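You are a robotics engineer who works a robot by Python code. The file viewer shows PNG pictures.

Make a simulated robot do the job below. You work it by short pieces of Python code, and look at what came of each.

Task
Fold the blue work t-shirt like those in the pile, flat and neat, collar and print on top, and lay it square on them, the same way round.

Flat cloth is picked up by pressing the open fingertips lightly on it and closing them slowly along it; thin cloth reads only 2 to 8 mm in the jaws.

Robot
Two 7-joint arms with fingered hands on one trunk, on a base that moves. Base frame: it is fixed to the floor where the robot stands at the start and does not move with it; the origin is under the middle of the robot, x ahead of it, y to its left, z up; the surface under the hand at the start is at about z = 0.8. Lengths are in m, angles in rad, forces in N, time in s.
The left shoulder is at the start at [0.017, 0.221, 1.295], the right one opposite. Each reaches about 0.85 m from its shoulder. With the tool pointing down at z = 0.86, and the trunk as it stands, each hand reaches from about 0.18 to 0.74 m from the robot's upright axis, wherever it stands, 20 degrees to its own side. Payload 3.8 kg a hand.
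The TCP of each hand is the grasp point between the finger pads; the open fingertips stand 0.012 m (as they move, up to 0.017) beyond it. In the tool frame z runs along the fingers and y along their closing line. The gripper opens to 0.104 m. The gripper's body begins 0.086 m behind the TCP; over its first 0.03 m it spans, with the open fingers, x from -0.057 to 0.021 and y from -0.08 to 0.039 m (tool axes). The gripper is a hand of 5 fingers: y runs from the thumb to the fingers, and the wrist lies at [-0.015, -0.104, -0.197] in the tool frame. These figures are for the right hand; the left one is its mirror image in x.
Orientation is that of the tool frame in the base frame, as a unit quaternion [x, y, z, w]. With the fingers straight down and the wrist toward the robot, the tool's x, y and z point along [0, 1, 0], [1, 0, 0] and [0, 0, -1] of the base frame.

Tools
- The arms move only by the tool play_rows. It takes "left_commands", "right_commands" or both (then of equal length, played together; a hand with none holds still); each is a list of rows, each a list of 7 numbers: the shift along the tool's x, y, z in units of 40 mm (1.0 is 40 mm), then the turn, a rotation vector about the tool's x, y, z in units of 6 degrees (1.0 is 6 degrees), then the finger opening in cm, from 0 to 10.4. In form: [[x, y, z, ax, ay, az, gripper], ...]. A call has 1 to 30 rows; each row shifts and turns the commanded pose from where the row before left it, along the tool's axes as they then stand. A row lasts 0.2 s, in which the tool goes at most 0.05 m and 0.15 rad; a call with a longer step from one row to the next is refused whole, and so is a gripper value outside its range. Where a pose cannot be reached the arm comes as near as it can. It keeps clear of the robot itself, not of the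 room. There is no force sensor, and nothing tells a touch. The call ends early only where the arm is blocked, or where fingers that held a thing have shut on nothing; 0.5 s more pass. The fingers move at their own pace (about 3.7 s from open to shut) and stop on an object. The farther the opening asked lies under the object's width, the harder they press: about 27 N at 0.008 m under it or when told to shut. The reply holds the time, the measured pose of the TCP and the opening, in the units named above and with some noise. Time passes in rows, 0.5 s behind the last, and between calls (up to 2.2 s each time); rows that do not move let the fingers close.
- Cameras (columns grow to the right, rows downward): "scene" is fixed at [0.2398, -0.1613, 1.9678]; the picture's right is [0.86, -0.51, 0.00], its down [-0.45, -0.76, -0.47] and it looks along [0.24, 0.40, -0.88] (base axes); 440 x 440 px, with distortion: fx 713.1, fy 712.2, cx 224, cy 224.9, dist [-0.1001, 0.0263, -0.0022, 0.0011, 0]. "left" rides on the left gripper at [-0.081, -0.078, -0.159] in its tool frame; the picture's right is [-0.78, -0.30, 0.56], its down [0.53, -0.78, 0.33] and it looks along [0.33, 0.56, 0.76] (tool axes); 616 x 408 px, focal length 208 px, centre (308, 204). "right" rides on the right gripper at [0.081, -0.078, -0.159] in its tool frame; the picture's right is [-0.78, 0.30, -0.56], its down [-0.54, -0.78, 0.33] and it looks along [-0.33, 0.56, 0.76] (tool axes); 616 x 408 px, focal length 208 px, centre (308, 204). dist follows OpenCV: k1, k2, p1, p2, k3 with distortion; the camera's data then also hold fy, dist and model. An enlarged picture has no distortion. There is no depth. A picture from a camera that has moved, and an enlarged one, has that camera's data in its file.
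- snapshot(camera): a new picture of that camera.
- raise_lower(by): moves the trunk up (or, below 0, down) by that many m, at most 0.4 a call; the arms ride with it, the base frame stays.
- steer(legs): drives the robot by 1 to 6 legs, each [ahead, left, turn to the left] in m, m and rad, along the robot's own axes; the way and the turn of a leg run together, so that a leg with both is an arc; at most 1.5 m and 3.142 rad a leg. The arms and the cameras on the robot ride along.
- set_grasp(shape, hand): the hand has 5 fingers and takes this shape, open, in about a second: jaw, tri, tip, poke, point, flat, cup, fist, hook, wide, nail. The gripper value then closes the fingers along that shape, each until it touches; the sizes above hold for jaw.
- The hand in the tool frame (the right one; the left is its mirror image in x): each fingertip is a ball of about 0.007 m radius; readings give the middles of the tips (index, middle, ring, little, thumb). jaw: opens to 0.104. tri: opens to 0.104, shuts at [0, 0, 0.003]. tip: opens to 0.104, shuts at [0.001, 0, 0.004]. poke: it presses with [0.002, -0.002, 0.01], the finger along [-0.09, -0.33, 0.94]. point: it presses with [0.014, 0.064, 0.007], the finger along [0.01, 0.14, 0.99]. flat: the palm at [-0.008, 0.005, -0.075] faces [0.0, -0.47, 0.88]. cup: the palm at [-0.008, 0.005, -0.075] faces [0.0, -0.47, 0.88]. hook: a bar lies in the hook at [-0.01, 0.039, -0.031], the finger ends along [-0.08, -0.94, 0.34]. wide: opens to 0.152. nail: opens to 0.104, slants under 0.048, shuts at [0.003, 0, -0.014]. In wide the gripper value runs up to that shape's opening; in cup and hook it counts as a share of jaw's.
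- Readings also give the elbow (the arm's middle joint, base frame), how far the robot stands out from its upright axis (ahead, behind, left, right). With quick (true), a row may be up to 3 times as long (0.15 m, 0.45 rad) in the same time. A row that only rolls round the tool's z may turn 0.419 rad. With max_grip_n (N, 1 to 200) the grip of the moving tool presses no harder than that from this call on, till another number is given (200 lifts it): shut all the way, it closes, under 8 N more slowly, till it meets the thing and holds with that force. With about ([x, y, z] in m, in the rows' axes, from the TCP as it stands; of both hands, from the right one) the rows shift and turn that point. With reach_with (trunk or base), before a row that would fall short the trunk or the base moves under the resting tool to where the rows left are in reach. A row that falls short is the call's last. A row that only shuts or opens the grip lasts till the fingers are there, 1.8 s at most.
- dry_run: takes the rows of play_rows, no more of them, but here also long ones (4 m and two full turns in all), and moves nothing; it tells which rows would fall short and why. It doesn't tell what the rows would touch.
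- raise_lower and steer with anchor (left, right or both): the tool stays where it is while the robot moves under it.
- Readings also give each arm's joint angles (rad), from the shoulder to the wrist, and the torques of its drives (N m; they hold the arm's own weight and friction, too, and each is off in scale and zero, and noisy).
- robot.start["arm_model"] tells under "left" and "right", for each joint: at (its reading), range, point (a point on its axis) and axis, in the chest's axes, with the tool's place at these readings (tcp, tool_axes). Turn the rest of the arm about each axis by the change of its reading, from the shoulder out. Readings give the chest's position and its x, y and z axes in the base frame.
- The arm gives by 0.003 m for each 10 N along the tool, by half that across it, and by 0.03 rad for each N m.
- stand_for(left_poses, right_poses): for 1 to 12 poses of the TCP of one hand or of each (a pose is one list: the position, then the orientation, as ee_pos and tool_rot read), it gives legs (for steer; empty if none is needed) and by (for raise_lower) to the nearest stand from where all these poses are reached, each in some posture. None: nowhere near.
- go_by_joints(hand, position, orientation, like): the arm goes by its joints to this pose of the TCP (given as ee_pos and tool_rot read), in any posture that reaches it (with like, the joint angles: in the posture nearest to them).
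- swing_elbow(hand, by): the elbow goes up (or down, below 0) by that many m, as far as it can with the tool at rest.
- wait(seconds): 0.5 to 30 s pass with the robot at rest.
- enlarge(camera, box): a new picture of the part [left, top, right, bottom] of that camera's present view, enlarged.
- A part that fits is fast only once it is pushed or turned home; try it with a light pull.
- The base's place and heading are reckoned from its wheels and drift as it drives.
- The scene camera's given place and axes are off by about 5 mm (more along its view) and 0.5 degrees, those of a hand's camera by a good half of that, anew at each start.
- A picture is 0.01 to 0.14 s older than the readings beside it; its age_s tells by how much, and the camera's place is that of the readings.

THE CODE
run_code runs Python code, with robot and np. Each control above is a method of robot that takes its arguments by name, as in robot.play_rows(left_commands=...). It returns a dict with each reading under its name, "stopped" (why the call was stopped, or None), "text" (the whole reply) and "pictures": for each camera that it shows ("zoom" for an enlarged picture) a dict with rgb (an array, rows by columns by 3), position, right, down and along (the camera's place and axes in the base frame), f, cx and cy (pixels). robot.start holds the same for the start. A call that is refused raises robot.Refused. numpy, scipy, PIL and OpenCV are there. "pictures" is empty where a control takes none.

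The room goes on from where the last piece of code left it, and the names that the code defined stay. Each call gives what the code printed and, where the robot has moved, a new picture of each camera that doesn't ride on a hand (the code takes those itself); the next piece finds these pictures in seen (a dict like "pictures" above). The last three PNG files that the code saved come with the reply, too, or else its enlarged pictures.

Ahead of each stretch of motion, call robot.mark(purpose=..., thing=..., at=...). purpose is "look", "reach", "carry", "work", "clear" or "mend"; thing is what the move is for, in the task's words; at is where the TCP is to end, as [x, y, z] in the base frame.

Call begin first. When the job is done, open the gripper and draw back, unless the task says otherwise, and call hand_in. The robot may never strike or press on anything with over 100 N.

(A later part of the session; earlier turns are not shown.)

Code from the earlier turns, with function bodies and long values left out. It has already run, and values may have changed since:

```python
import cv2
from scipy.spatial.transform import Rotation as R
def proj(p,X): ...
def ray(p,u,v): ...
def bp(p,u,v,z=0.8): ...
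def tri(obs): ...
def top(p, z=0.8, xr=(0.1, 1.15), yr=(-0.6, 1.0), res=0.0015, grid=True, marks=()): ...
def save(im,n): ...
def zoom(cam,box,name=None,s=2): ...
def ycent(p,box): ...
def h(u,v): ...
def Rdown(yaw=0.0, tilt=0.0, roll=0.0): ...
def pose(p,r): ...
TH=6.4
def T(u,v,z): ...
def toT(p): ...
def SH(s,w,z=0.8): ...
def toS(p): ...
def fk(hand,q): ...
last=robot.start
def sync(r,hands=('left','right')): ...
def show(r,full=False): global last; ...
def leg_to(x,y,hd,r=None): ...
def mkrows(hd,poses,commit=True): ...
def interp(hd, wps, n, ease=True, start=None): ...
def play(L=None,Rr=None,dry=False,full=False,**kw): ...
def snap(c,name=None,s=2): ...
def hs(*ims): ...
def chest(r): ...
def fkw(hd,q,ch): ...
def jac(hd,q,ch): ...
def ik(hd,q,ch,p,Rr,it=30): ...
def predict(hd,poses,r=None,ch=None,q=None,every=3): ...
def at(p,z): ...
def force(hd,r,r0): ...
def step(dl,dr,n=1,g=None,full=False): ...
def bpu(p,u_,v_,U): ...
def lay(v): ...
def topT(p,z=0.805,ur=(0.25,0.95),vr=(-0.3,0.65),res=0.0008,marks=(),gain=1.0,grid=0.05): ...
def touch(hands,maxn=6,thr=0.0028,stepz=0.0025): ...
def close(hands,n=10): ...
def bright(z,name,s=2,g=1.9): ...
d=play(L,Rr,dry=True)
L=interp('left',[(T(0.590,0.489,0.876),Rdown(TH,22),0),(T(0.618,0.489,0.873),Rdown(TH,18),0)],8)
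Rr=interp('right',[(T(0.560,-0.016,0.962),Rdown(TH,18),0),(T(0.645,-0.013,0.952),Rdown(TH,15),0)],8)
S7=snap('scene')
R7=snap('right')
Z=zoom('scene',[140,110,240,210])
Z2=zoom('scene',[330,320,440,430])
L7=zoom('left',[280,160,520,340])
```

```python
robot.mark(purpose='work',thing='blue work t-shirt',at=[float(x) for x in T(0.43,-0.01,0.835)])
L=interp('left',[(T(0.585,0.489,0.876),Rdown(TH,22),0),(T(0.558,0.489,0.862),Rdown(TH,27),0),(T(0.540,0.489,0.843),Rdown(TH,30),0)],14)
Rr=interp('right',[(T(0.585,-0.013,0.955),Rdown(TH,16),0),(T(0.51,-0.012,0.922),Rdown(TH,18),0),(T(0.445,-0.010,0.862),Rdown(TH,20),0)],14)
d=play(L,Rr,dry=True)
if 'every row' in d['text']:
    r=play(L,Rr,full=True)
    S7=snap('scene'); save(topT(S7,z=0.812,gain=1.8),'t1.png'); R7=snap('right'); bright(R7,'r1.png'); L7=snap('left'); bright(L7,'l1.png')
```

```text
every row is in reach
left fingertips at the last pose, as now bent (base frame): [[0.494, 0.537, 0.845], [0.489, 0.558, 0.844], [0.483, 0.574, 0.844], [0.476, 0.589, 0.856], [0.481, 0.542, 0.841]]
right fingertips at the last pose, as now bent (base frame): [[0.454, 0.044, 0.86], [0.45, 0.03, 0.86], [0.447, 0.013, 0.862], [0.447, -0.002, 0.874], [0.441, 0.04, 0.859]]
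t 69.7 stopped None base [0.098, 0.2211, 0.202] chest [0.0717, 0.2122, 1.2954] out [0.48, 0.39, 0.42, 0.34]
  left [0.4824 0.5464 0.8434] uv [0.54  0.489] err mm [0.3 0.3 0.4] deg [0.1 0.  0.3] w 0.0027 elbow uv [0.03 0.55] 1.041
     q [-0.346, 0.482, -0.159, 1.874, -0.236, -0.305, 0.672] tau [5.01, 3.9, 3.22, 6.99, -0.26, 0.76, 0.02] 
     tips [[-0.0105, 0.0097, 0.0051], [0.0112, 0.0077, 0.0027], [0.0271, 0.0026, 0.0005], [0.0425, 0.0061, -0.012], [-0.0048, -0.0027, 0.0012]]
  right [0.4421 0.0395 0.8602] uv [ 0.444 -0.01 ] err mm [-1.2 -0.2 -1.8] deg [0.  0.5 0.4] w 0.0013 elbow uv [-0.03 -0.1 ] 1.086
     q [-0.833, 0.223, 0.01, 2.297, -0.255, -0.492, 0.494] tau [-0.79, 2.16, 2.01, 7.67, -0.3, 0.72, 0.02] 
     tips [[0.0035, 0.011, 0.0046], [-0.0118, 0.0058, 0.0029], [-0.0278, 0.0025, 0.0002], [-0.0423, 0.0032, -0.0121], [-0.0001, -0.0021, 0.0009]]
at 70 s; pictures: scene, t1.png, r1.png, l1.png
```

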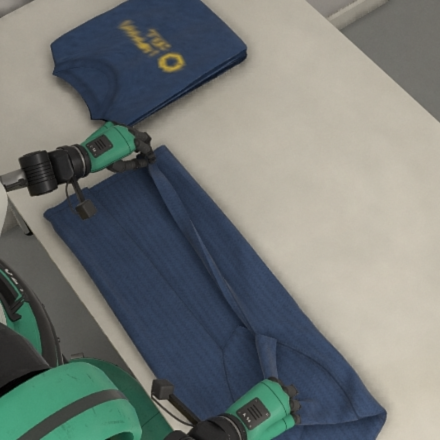

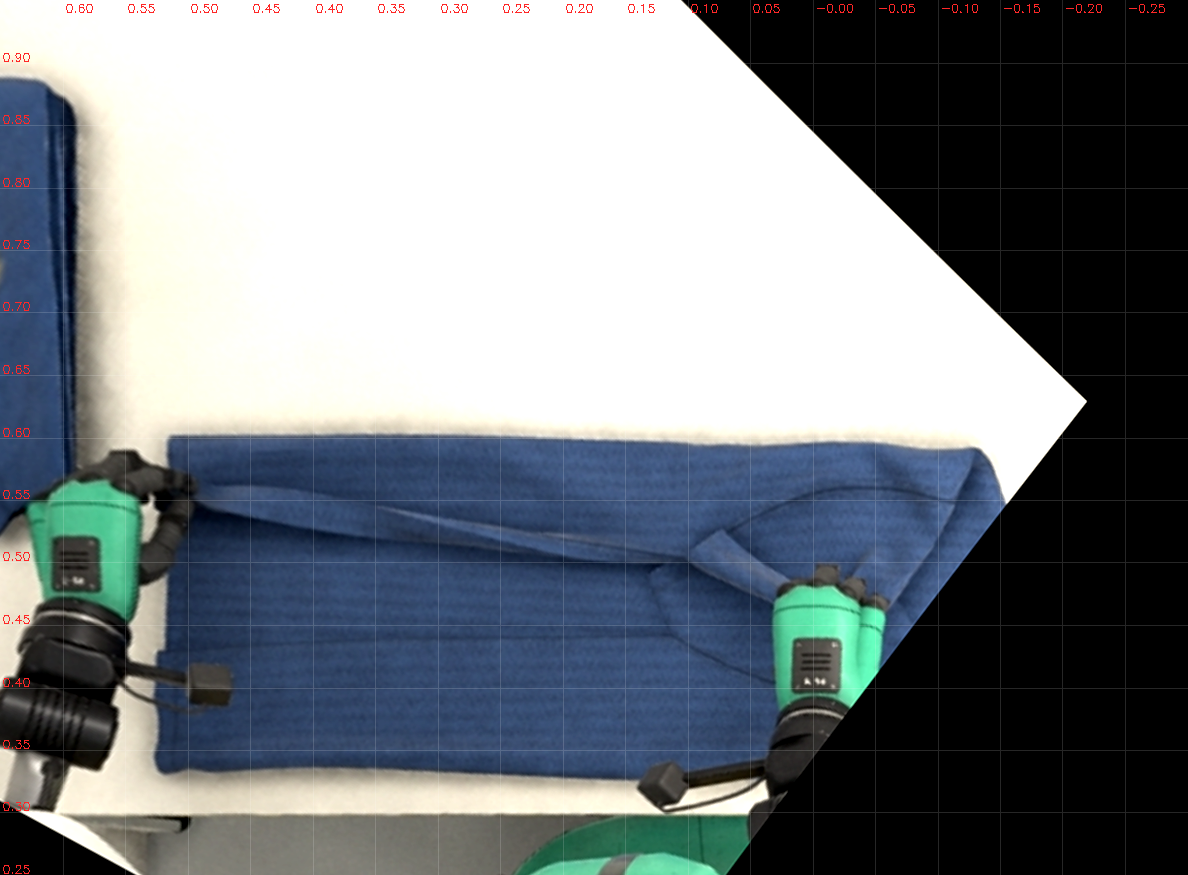

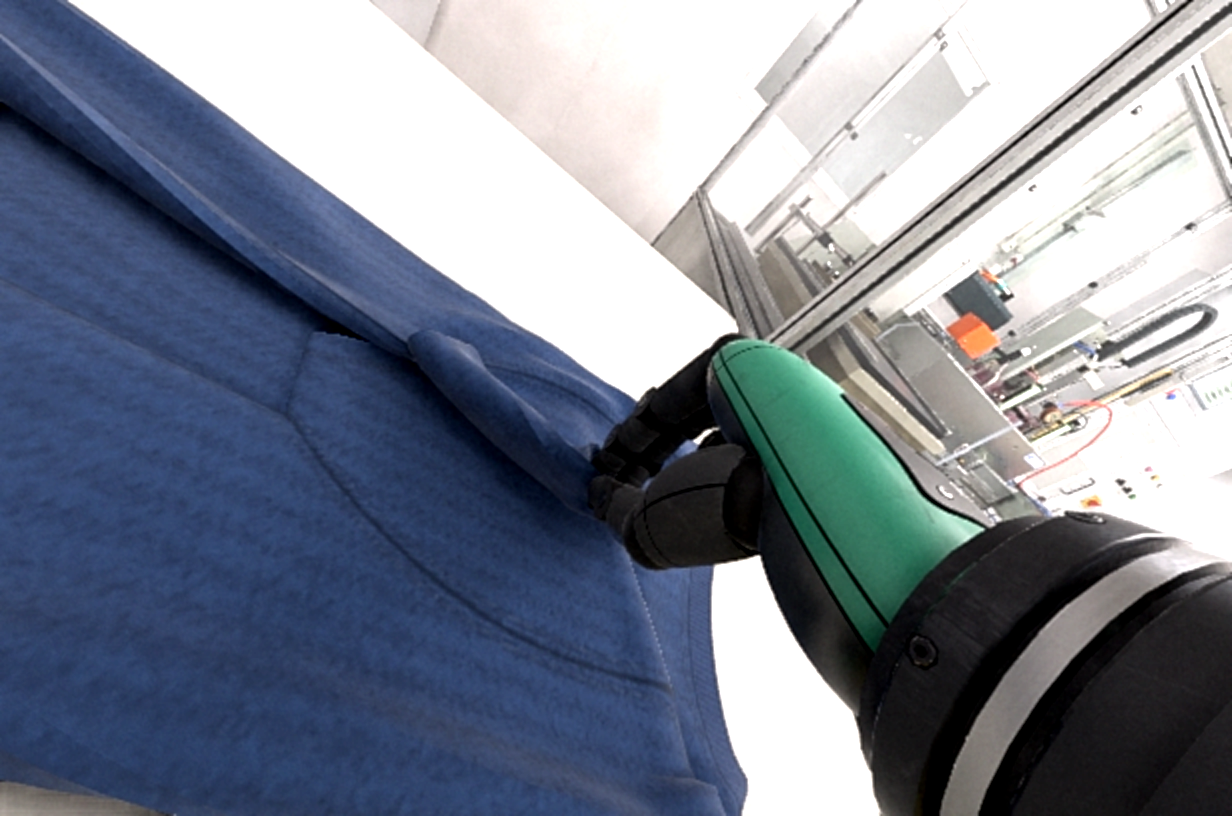

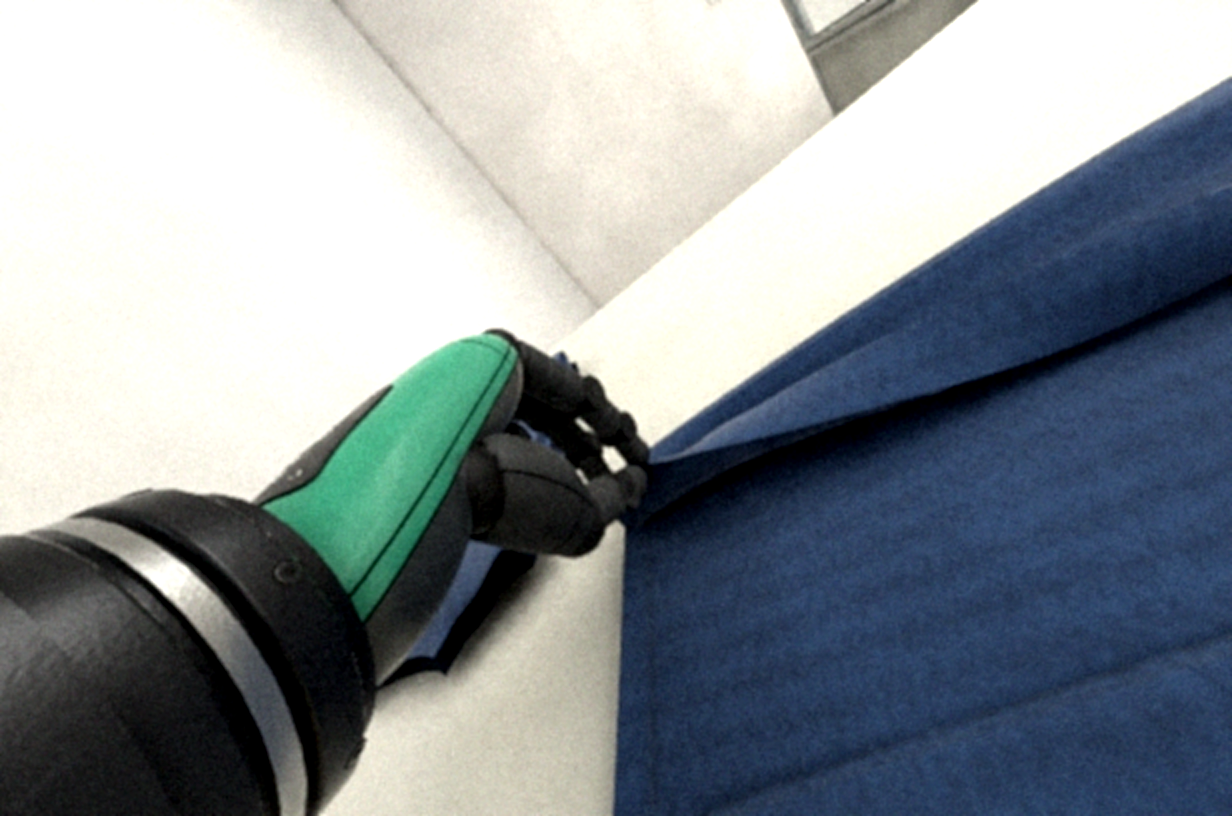

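```python
L=interp('left',[(T(0.531,0.489,0.830),Rdown(TH,28),0)],4)
Rr=interp('right',[(T(0.428,-0.010,0.842),Rdown(TH,20),0),(T(0.418,-0.010,0.828),Rdown(TH,20),0)],4)
r=play(L,Rr)
robot.mark(purpose='clear',thing='blue work t-shirt',at=[float(x) for x in T(0.39,-0.02,0.89)])
L=[(T(0.531,0.489,0.830),Rdown(TH,28),2.4)]; Rr=[(T(0.418,-0.010,0.828),Rdown(TH,20),2.4)]
L+=interp('left',[(T(0.505,0.489,0.829),Rdown(TH,16),3.0),(T(0.478,0.489,0.830),Rdown(TH,8),3.0),(T(0.462,0.492,0.86),Rdown(TH,5),3.2),(T(0.46,0.50,0.90),Rdown(TH,3),3.4)],10,start=L[0])
Rr+=interp('right',[(T(0.398,-0.010,0.826),Rdown(TH,12),3.0),(T(0.375,-0.010,0.827),Rdown(TH,5),3.0),(T(0.368,-0.02,0.855),Rdown(TH,3),3.2),(T(0.385,-0.05,0.895),Rdown(TH,0),3.4)],10,start=Rr[0])
d=play(L,Rr,dry=True)
if 'every row' in d['text']:
    r=play(L,Rr,full=True)
    S8=snap('scene'); save(topT(S8,z=0.812,gain=1.8),'t1.png'); R8=snap('right'); bright(R8,'r1.png'); L8=snap('left'); bright(L8,'l1.png')
```

```text
t 71.2 stopped None base [0.098, 0.2211, 0.202] chest [0.071, 0.2126, 1.2965] out [0.47, 0.39, 0.42, 0.34]
  left [0.4732 0.5451 0.8304] uv [0.531 0.489] err mm [ 0.  -0.   0.4] deg [ 0.  -0.2  0.3] w 0.0027 elbow uv [0.03 0.55] 1.0431
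  right [0.415  0.0368 0.8266] uv [ 0.417 -0.01 ] err mm [-1.5  0.1 -1.4] deg [ 0.   0.4 -0.1] w 0.0013 elbow uv [-0.05 -0.08] 1.0968
right hand would fall short: row 10 (row 10: joint 4 at its end (1 is at the shoulder); short by 0.013 m and 0.017 rad; the last pose is in reach with the trunk moved by 0.05 m; with reach_with the robot looks for a place from which the rows are in reach)
left fingertips at the last pose, as now bent (base frame): [[0.413, 0.539, 0.896], [0.408, 0.56, 0.897], [0.402, 0.576, 0.899], [0.401, 0.592, 0.912], [0.399, 0.544, 0.899]]
right fingertips at the last pose, as now bent (base frame): [[0.398, -0.002, 0.889], [0.395, -0.017, 0.891], [0.393, -0.033, 0.894], [0.397, -0.048, 0.906], [0.386, -0.007, 0.893]]
at 71 s; pictures: scene
```

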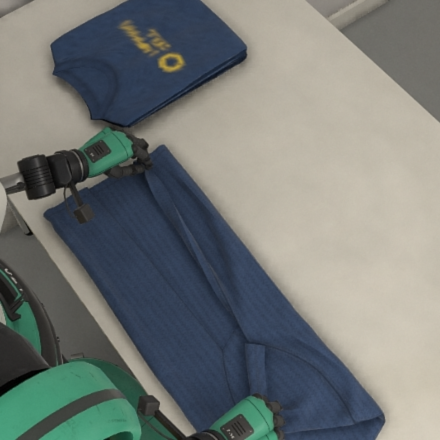

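```python
L=[(T(0.531,0.489,0.830),Rdown(TH,28),2.4)]; Rr=[(T(0.418,-0.010,0.828),Rdown(TH,20),2.4)]
L+=interp('left',[(T(0.505,0.489,0.829),Rdown(TH,16),3.0),(T(0.478,0.489,0.830),Rdown(TH,8),3.0),(T(0.462,0.492,0.86),Rdown(TH,5),3.2),(T(0.46,0.50,0.90),Rdown(TH,3),3.4)],10,start=L[0])
Rr+=interp('right',[(T(0.398,-0.010,0.826),Rdown(TH,12),3.0),(T(0.375,-0.010,0.827),Rdown(TH,5),3.0),(T(0.370,-0.02,0.855),Rdown(TH,3),3.2),(T(0.395,-0.07,0.882),Rdown(TH,0),3.4)],10,start=Rr[0])
d=play(L,Rr,dry=True)
if 'every row' in d['text']:
    r=play(L,Rr,full=True)
    S8=snap('scene'); save(topT(S8,z=0.812,gain=1.8),'t1.png'); R8=snap('right'); bright(R8,'r1.png'); L8=snap('left'); bright(L8,'l1.png')
```

```text
every row is in reach
left fingertips at the last pose, as now bent (base frame): [[0.413, 0.539, 0.896], [0.408, 0.56, 0.897], [0.402, 0.576, 0.899], [0.401, 0.592, 0.912], [0.399, 0.544, 0.899]]
right fingertips at the last pose, as now bent (base frame): [[0.41, -0.021, 0.876], [0.407, -0.036, 0.878], [0.405, -0.052, 0.881], [0.409, -0.067, 0.893], [0.398, -0.026, 0.88]]
t 74.5 stopped None base [0.098, 0.2211, 0.202] chest [0.0715, 0.2124, 1.2964] out [0.43, 0.39, 0.54, 0.46]
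  left [0.4015 0.548  0.9006] uv [0.46 0.5 ] err mm [ 0.1 -0.2  0.6] deg [-0.1 -0.   0.3] w 0.0338 elbow uv [0.05 0.66] 1.1289
     q [-0.382, 0.965, -0.131, 2.257, 0.361, -0.939, 0.675] tau [5.34, 7.11, 5.24, 5.49, -0.36, 0.56, 0.07] 
     tips [[-0.0056, 0.0245, 0.0042], [0.0113, 0.0241, 0.0043], [0.028, 0.0236, 0.0013], [0.0428, 0.0261, -0.0127], [0.0, -0.0252, 0.0032]]
  right [ 0.4006 -0.0257  0.881 ] uv [ 0.395 -0.07 ] err mm [ 0.3 -0.2 -1. ] deg [ 0.1  0.4 -0.1] w 0.0319 elbow uv [-0.01 -0.2 ] 1.1399
     q [-0.963, 0.59, 0.248, 2.456, 0.223, -0.887, 0.529] tau [-0.79, 3.37, 4.35, 6.18, -0.55, 0.61, 0.01] 
     tips [[0.0056, 0.0233, 0.0036], [-0.0115, 0.0229, 0.0045], [-0.0284, 0.0236, 0.0002], [-0.0433, 0.0259, -0.0119], [0.0, -0.0248, 0.0035]]
at 75 s; pictures: scene, t1.png, r1.png, l1.png
```

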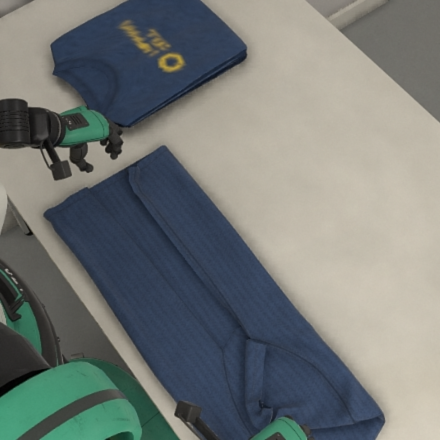

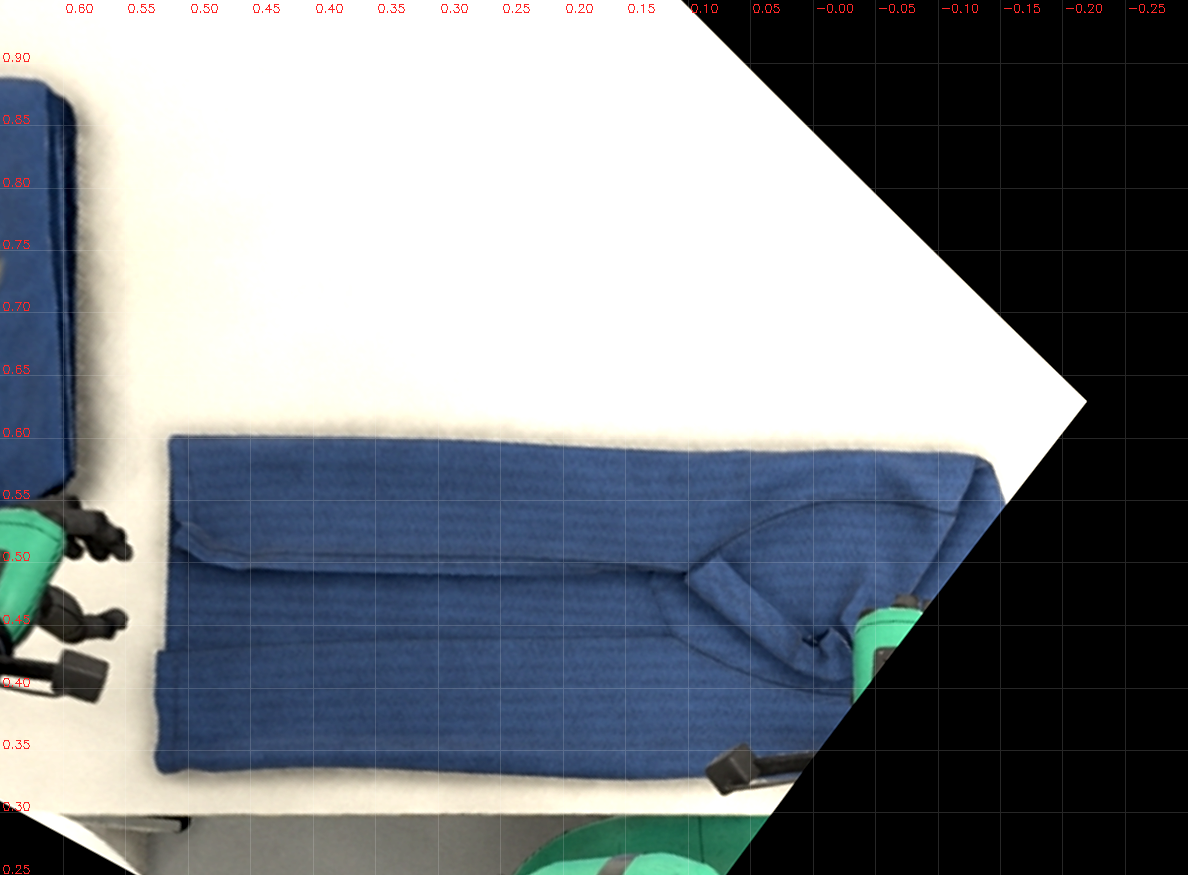

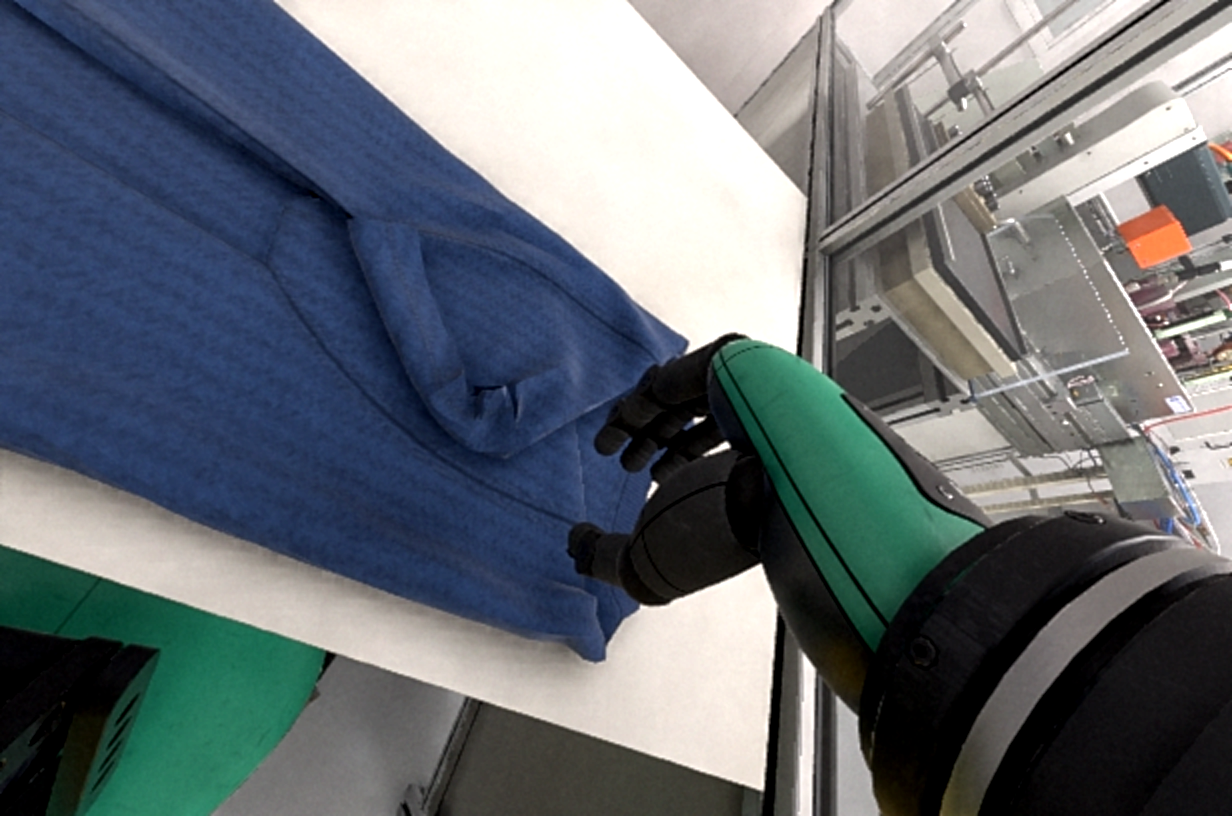

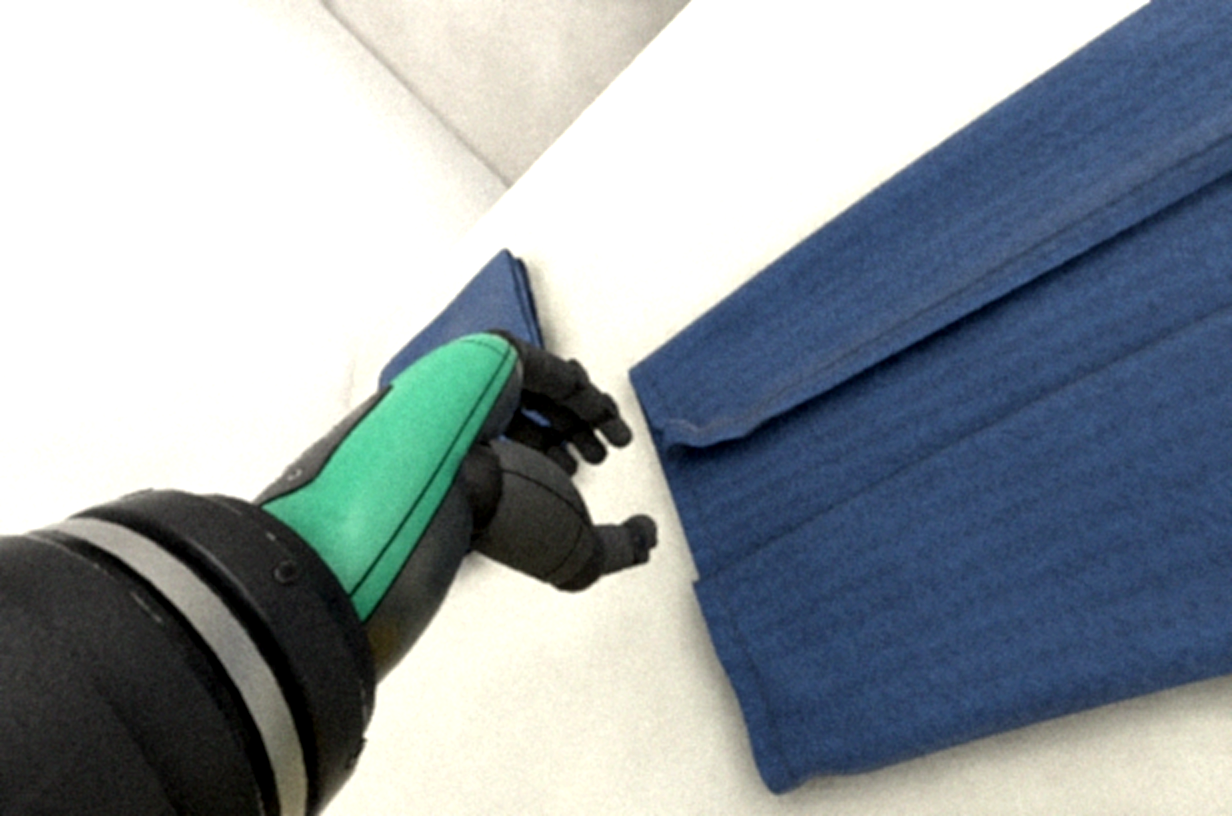

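```python
Za=zoom('scene',[215,325,325,435]); bright(Za,'z.png'); Zb=zoom('right',[160,90,320,240]); bright(Zb,'z2.png'); Zc=zoom('left',[290,160,420,300]); bright(Zc,'z3.png')
```

```text
at 75 s; pictures: z.png, z2.png, z3.png
```

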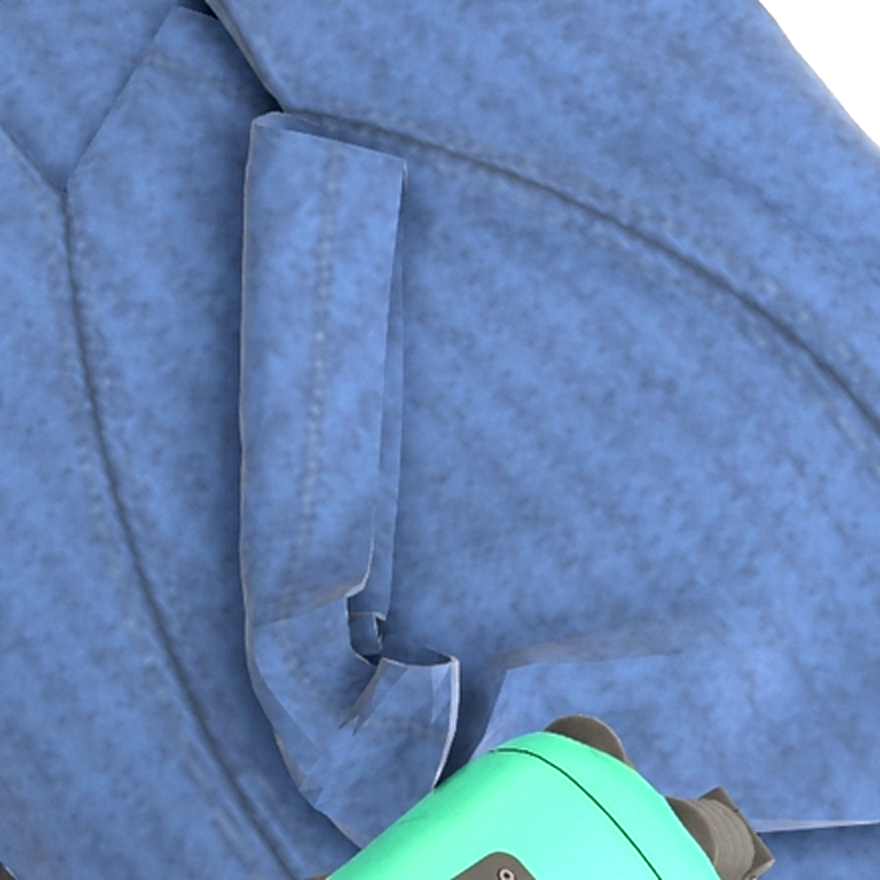

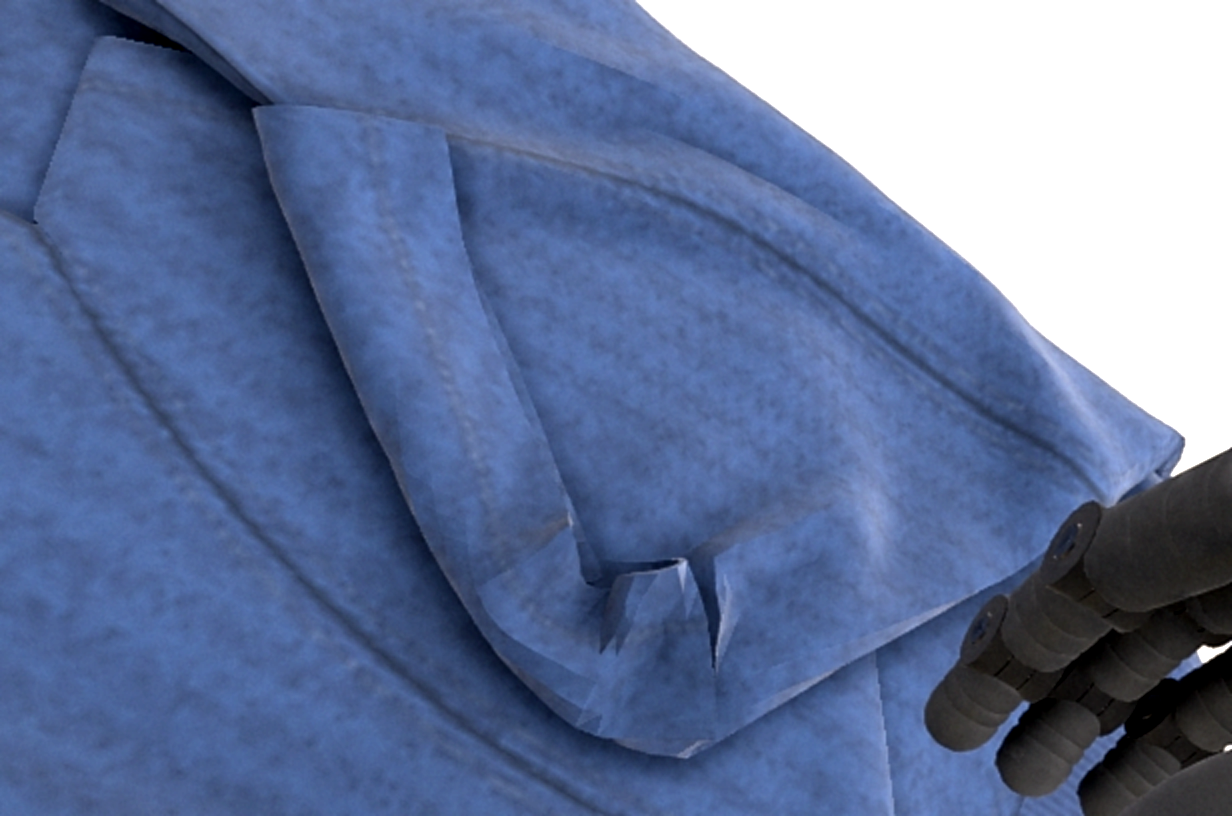

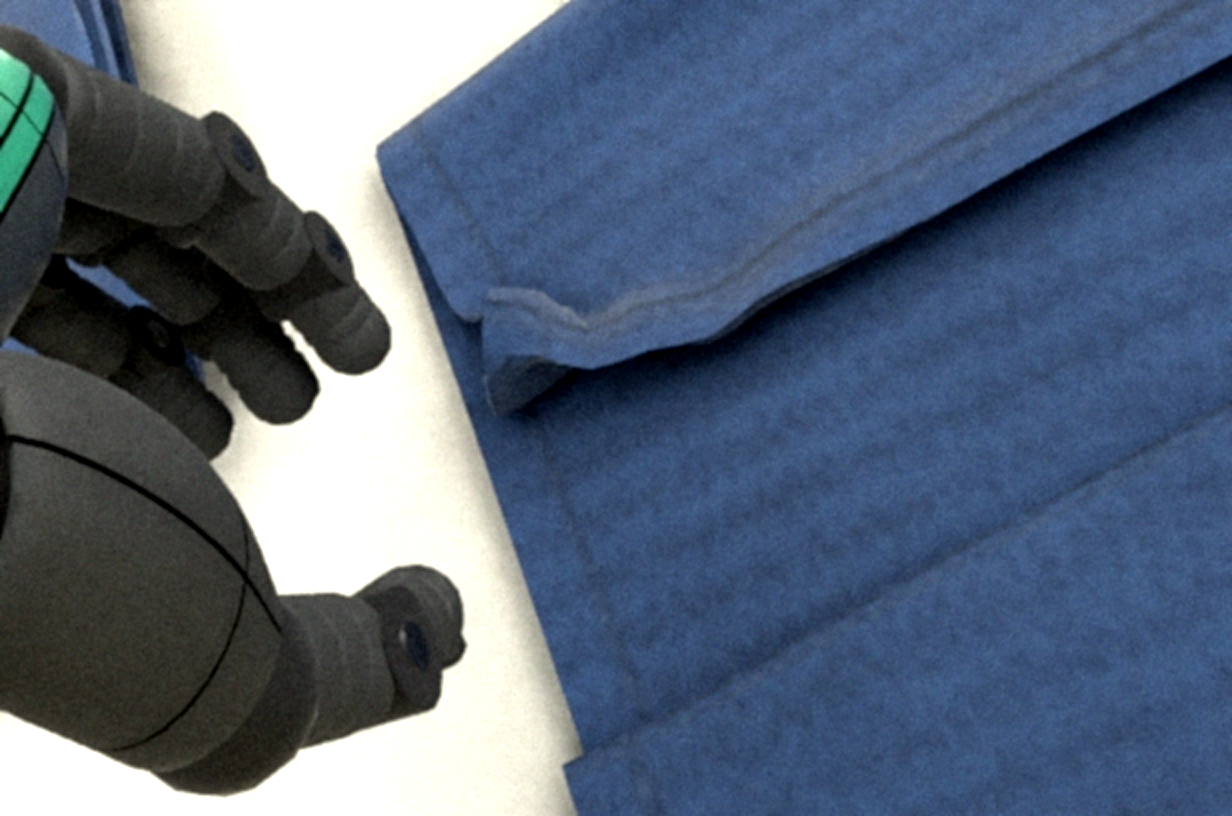

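```python
for k,o in {'crumple tip':[(Za,*h(455,658)),(Zb,*h(685,559))],
 'cuff corner':[(Za,*h(405,160)),(Zb,*h(446,129))],
 'cuff fold':[(Za,*h(252,121)),(Zb,*h(254,108))],
 'armpit1':[(Za,*h(66,190)),(Zb,*h(36,221))],
 'cuff1 corner':[(Za,*h(178,8)),(Zb,*h(100,37))],
 'kink':[(Za,*h(365,585)),(Zb,*h(571,518))]}.items():
    X,e=tri(o); print(k,toT(X).round(3),X[2].round(4),e)
Zs=zoom('scene',[30,130,190,250]); bright(Zs,'z.png')
save(hs(topT(R8,z=0.808,ur=(0.28,0.65),vr=(-0.25,0.12),res=0.0006,gain=1.5),topT(L8,z=0.81,ur=(0.28,0.65),vr=(0.25,0.62),res=0.0006,gain=1.5)),'t1.png')
```

```text
crumple tip [ 0.448 -0.014] 0.8147 [array([-0. , -1.7]), array([0.5, 1.3])]
cuff corner [0.504 0.075] 0.8203 [array([-3.5, -3.9]), array([4.8, 3.6])]
cuff fold [0.484 0.104] 0.8143 [array([-4.8, -3.6]), array([7. , 3.6])]
armpit1 [0.446 0.12 ] 0.7962 [array([-5.2, -2.4]), array([8.3, 2.1])]
cuff1 corner [0.491 0.139] 0.7959 [array([-6., -3.]), array([8.8, 3.3])]
kink [0.443 0.01 ] 0.8106 [array([-0.5, -2.9]), array([1.4, 2.4])]
at 75 s; pictures: z.png, t1.png
```

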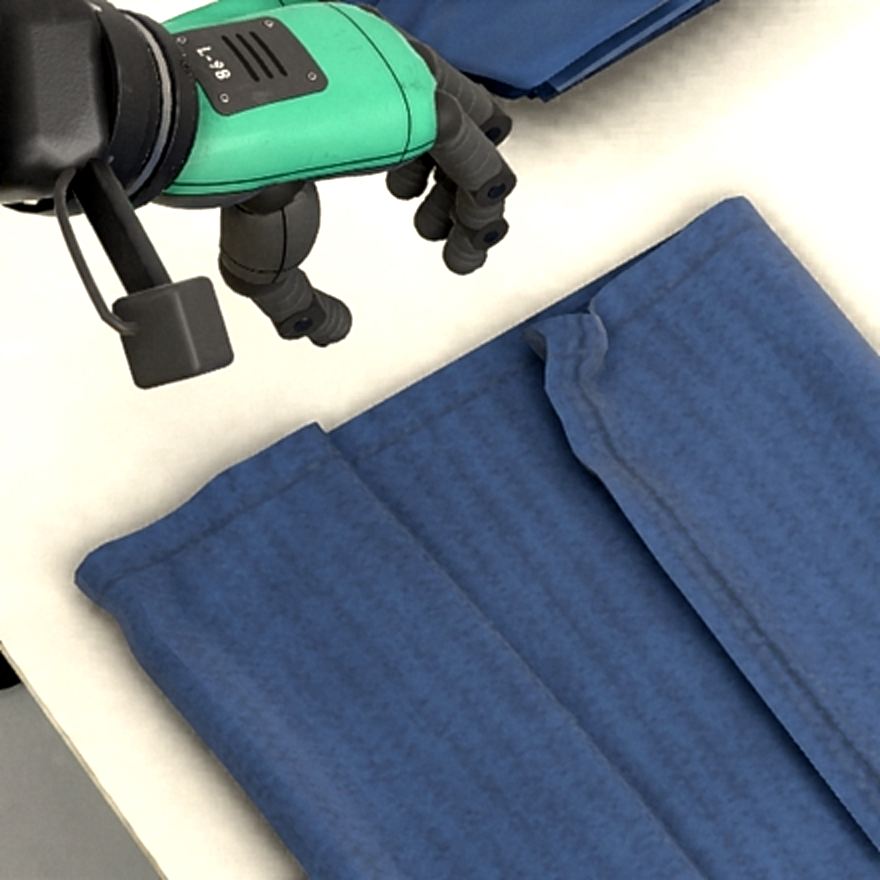

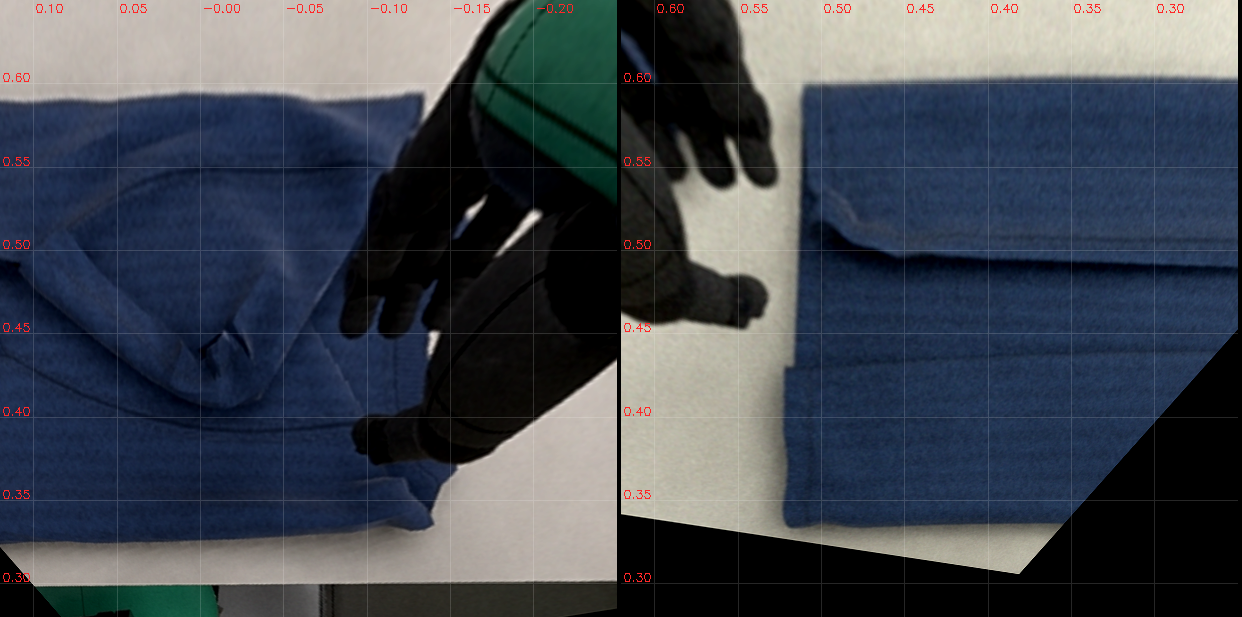

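```python
def emu(stand):
    # transform from planned world (robot at stand u,v,heading rel. table) to the present world
    b=T(stand[0],stand[1],0); hp=np.radians(stand[2]+TH); bx,by,bh=last['robot x, y, heading']
    Rz=R.from_euler('z',bh-hp); c=np.array([bx,by,0])
    return lambda ps:[(Rz.apply(np.array(p)-b)+c,Rz*Rr,g) for p,Rr,g in ps]
def PT(u,v,z,yaw=0,tilt=0,g=0): return (T(u,v,z),Rdown(TH+yaw,tilt),g)
Lp=[PT(0.55,0.50,0.88,-60,0,3),PT(0.56,0.495,0.86,-85,0,3),PT(0.56,0.495,0.813,-85,0,3),PT(0.56,0.49,0.95,-85,5),PT(0.56,0.40,1.12,-85,15),PT(0.56,0.22,0.99,-85,5),PT(0.56,0.05,0.84,-85,-5)]
Rp=[PT(0.45,0.06,0.82,45,0,5),PT(0.372,0.495,0.86,85,0,3),PT(0.372,0.495,0.81,85,0,3),PT(0.372,0.49,0.95,85,10),PT(0.372,0.40,1.12,85,25),PT(0.372,0.22,0.99,85,25),PT(0.372,0.05,0.84,85,25)]
for st in [(0.122,0.209,5.2),(0.07,0.25,-10),(0.04,0.25,-10),(0.05,0.22,-20)]:
    f=emu(st); print('STAND',st)
    try: d=play(f(Lp),f(Rp),dry=True)
    except Exception as e: print(e)
```

```text
STAND (0.122, 0.209, 5.2)
every row is in reach
left fingertips at the last pose, as now bent (base frame): [[0.552, 0.088, 0.835], [0.569, 0.092, 0.835], [0.585, 0.095, 0.838], [0.601, 0.095, 0.852], [0.548, 0.137, 0.84]]
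right fingertips at the last pose, as now bent (base frame): [[0.356, 0.113, 0.845], [0.373, 0.113, 0.845], [0.391, 0.113, 0.849], [0.406, 0.11, 0.861], [0.363, 0.069, 0.826]]
STAND (0.07, 0.25, -10)
every row is in reach
left fingertips at the last pose, as now bent (base frame): [[0.634, 0.193, 0.835], [0.649, 0.2, 0.835], [0.665, 0.208, 0.838], [0.679, 0.212, 0.852], [0.618, 0.239, 0.84]]
right fingertips at the last pose, as now bent (base frame): [[0.439, 0.166, 0.845], [0.455, 0.171, 0.845], [0.472, 0.175, 0.848], [0.487, 0.176, 0.86], [0.457, 0.126, 0.825]]
STAND (0.04, 0.25, -10)
left hand would fall short: row 7 (row 7: the arm is stretched; short by 0.01 m and 0.0 rad; the last pose is in reach with the trunk moved by -0.15 m; with reach_with the robot looks for a place from which the rows are in reach)
right hand would fall short: row 3 (row 3: the arm would meet the robot's body; short by 0.013 m and 0.0 rad; another posture of the arm reaches the last pose; with reach_with the robot looks for a place from which the rows are in reach)
left fingertips at the last pose, as now bent (base frame): [[0.662, 0.204, 0.835], [0.677, 0.211, 0.835], [0.692, 0.219, 0.838], [0.707, 0.223, 0.852], [0.645, 0.25, 0.84]]
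right fingertips at the last pose, as now bent (base frame): [[0.467, 0.177, 0.844], [0.483, 0.182, 0.844], [0.5, 0.186, 0.848], [0.515, 0.187, 0.86], [0.485, 0.137, 0.825]]
STAND (0.05, 0.22, -20)
right hand would fall short: row 2, 3, 4 (row 2: the arm would meet the robot's body; short by 0.062 m and 0.087 rad; another posture of the arm reaches the last pose; with reach_with the robot looks for a place from which the rows are in reach)
left fingertips at the last pose, as now bent (base frame): [[0.632, 0.322, 0.835], [0.646, 0.332, 0.835], [0.659, 0.342, 0.838], [0.673, 0.348, 0.851], [0.608, 0.364, 0.84]]
right fingertips at the last pose, as now bent (base frame): [[0.445, 0.262, 0.844], [0.46, 0.27, 0.844], [0.475, 0.277, 0.848], [0.49, 0.281, 0.86], [0.47, 0.226, 0.825]]
at 75 s; pictures: scene
```

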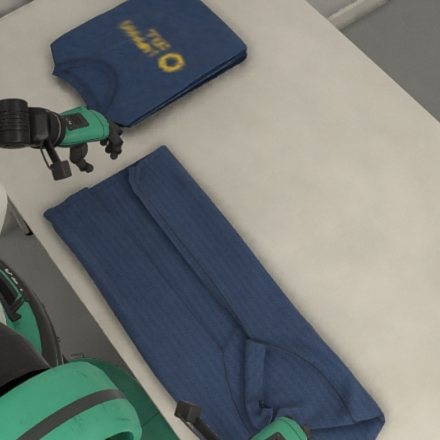

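```python
Zb0=zoom('right',[140,70,340,250])
robot.mark(purpose='reach',thing='blue work t-shirt',at=[float(x) for x in T(0.489,0.027,0.82)])
L=interp('left',[PT(0.52,0.50,0.895,-45,0,3.2),PT(0.563,0.498,0.865,-85,0,3.0)],13)
Rr=interp('right',[PT(0.45,-0.025,0.885,22,0,4.2),PT(0.491,0.025,0.85,45,0,5.0)],13)
predict('right',Rr,every=4)
r=play(L,Rr,full=True)
R9=snap('right'); bright(R9,'r1.png'); Zb1=zoom('right',[140,130,380,370]); L9=snap('left'); bright(L9,'l1.png')
def heightmap(pa,pb,ur,vr,zs,res=0.0007,win=15):
    best=None
    sc=[]
    for z in zs:
        A=topT(pa,z,ur,vr,res,grid=0).astype(np.float32).mean(2); B=topT(pb,z,ur,vr,res,grid=0).astype(np.float32).mean(2)
        A=cv2.GaussianBlur(A,(0,0),1.0)-cv2.GaussianBlur(A,(0,0),5); B=cv2.GaussianBlur(B,(0,0),1.0)-cv2.GaussianBlur(B,(0,0),5)
        g=lambda x:cv2.GaussianBlur(x,(0,0),win/2.)
        sc.append(g(A*B)/np.sqrt(g(A*A)*g(B*B)+1e-6))
    sc=np.array(sc); return np.array(zs)[sc.argmax(0)],sc.max(0)
def showhm(H,C,img,lo,hi,name,thr=0.4):
    col=cv2.applyColorMap(np.clip((H-lo)/(hi-lo)*255,0,255).astype(np.uint8),cv2.COLORMAP_JET)[...,::-1].copy(); col[C<thr]=0
    save(hs(img,col),name)
ur,vr=(0.36,0.58),(-0.07,0.17)
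H,C=heightmap(Zb0,Zb1,ur,vr,np.arange(0.79,0.835,0.001),res=0.0005,win=20)
showhm(H,C,topT(Zb1,0.81,ur,vr,0.0005,gain=2),0.795,0.83,'hm.png')
for u_ in np.arange(0.54,0.38,-0.015):
    print(round(u_,3),' '.join(('%4d'%round((H[int((ur[1]-u_)/0.0005),int((vr[1]-v_)/0.0005)]-0.8)*1000) if C[int((ur[1]-u_)/0.0005),int((vr[1]-v_)/0.0005)]>0.4 else '   .') for v_ in np.arange(0.135,-0.05,-0.015)))
```

```text
right 0 tcp [ 0.4  -0.07] 0.88 err 0.0 0.0 elbow [-0.  -0.2] 1.14 q [-0.95  0.62  0.24  2.45  0.24 -0.88  0.51]
right 4 tcp [ 0.44 -0.04] 0.88 err 0.0 0.0 elbow [ 0.06 -0.24] 1.139 q [-0.77  0.83  0.14  2.37  0.43 -0.86  0.4 ]
right 8 tcp [ 0.47 -0.  ] 0.88 err 0.0 0.0 elbow [ 0.13 -0.26] 1.143 q [-0.45  1.02 -0.13  2.22  0.67 -0.78  0.18]
right 12 tcp [0.49 0.02] 0.85 err 0.0 0.0 elbow [ 0.17 -0.25] 1.125 q [-0.17  0.99 -0.38  2.06  0.85 -0.75 -0.11]
t 77.6 stopped None base [0.098, 0.2211, 0.202] chest [0.0721, 0.2123, 1.2964] out [0.54, 0.39, 0.47, 0.54]
  left [0.505  0.5578 0.8644] uv [0.564 0.498] err mm [ 1.   0.1 -0.6] deg [-0.3 -0.1  0.3] w 0.031 elbow uv [0.24 0.62] 1.1169
     q [0.613, 0.724, -0.66, 1.225, 1.55, -1.353, -1.475] tau [14.22, 5.7, 5.43, 4.87, 0.77, 0.04, 0.06] 
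     tips [[-0.0059, 0.0222, 0.004], [0.0106, 0.0219, 0.0043], [0.0284, 0.0216, -0.001], [0.0445, 0.0253, -0.0128], [-0.0003, -0.0228, 0.0032]]
  right [0.4842 0.0797 0.8481] uv [0.49  0.025] err mm [-1.   0.1 -1.9] deg [-0.3  0.5 -0.1] w 0.0486 elbow uv [ 0.17 -0.25] 1.1211
     q [-0.178, 0.972, -0.361, 2.056, 0.846, -0.777, -0.12] tau [5.91, 6.4, 6.99, 5.27, -0.02, 0.74, 0.02] 
     tips [[0.0062, 0.0322, 0.0036], [-0.0114, 0.0319, 0.0043], [-0.0279, 0.0317, 0.0], [-0.0426, 0.0343, -0.0119], [-0.0001, -0.0332, 0.0032]]
0.54    .    .    .    .    .    .    .    .    .    .    .    .    .
0.525    .    .    .    .    .    .    .   26    .    .    .    .    .
0.51    .    .    .    .   -8  -10    .   30    .    .    .    .    .
0.495   13   12    .    .   -1   -5    .    .    .    .    .    .    .
0.48   12   13   -1    1    .    1    2    .    .    .    .    .   23
0.465    .    .    .    3    1    .    .    0   -7    .    .   29   24
0.45    .    .    .    .    2    1    .    .    2    .    .   29   22
0.435    .   -3   -4   -3    .    3    2    1    .    .    .    .   19
0.42    .    .    .   -2   -2    0    4    5    7    .    .    .    .
0.405    .    .    .    .    .    0    1    2    6    9   14   16    .
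0.39    .    .    .    .    .    .    .    .    4    5    6    .    .
at 78 s; pictures: scene, r1.png, l1.png, hm.png
```

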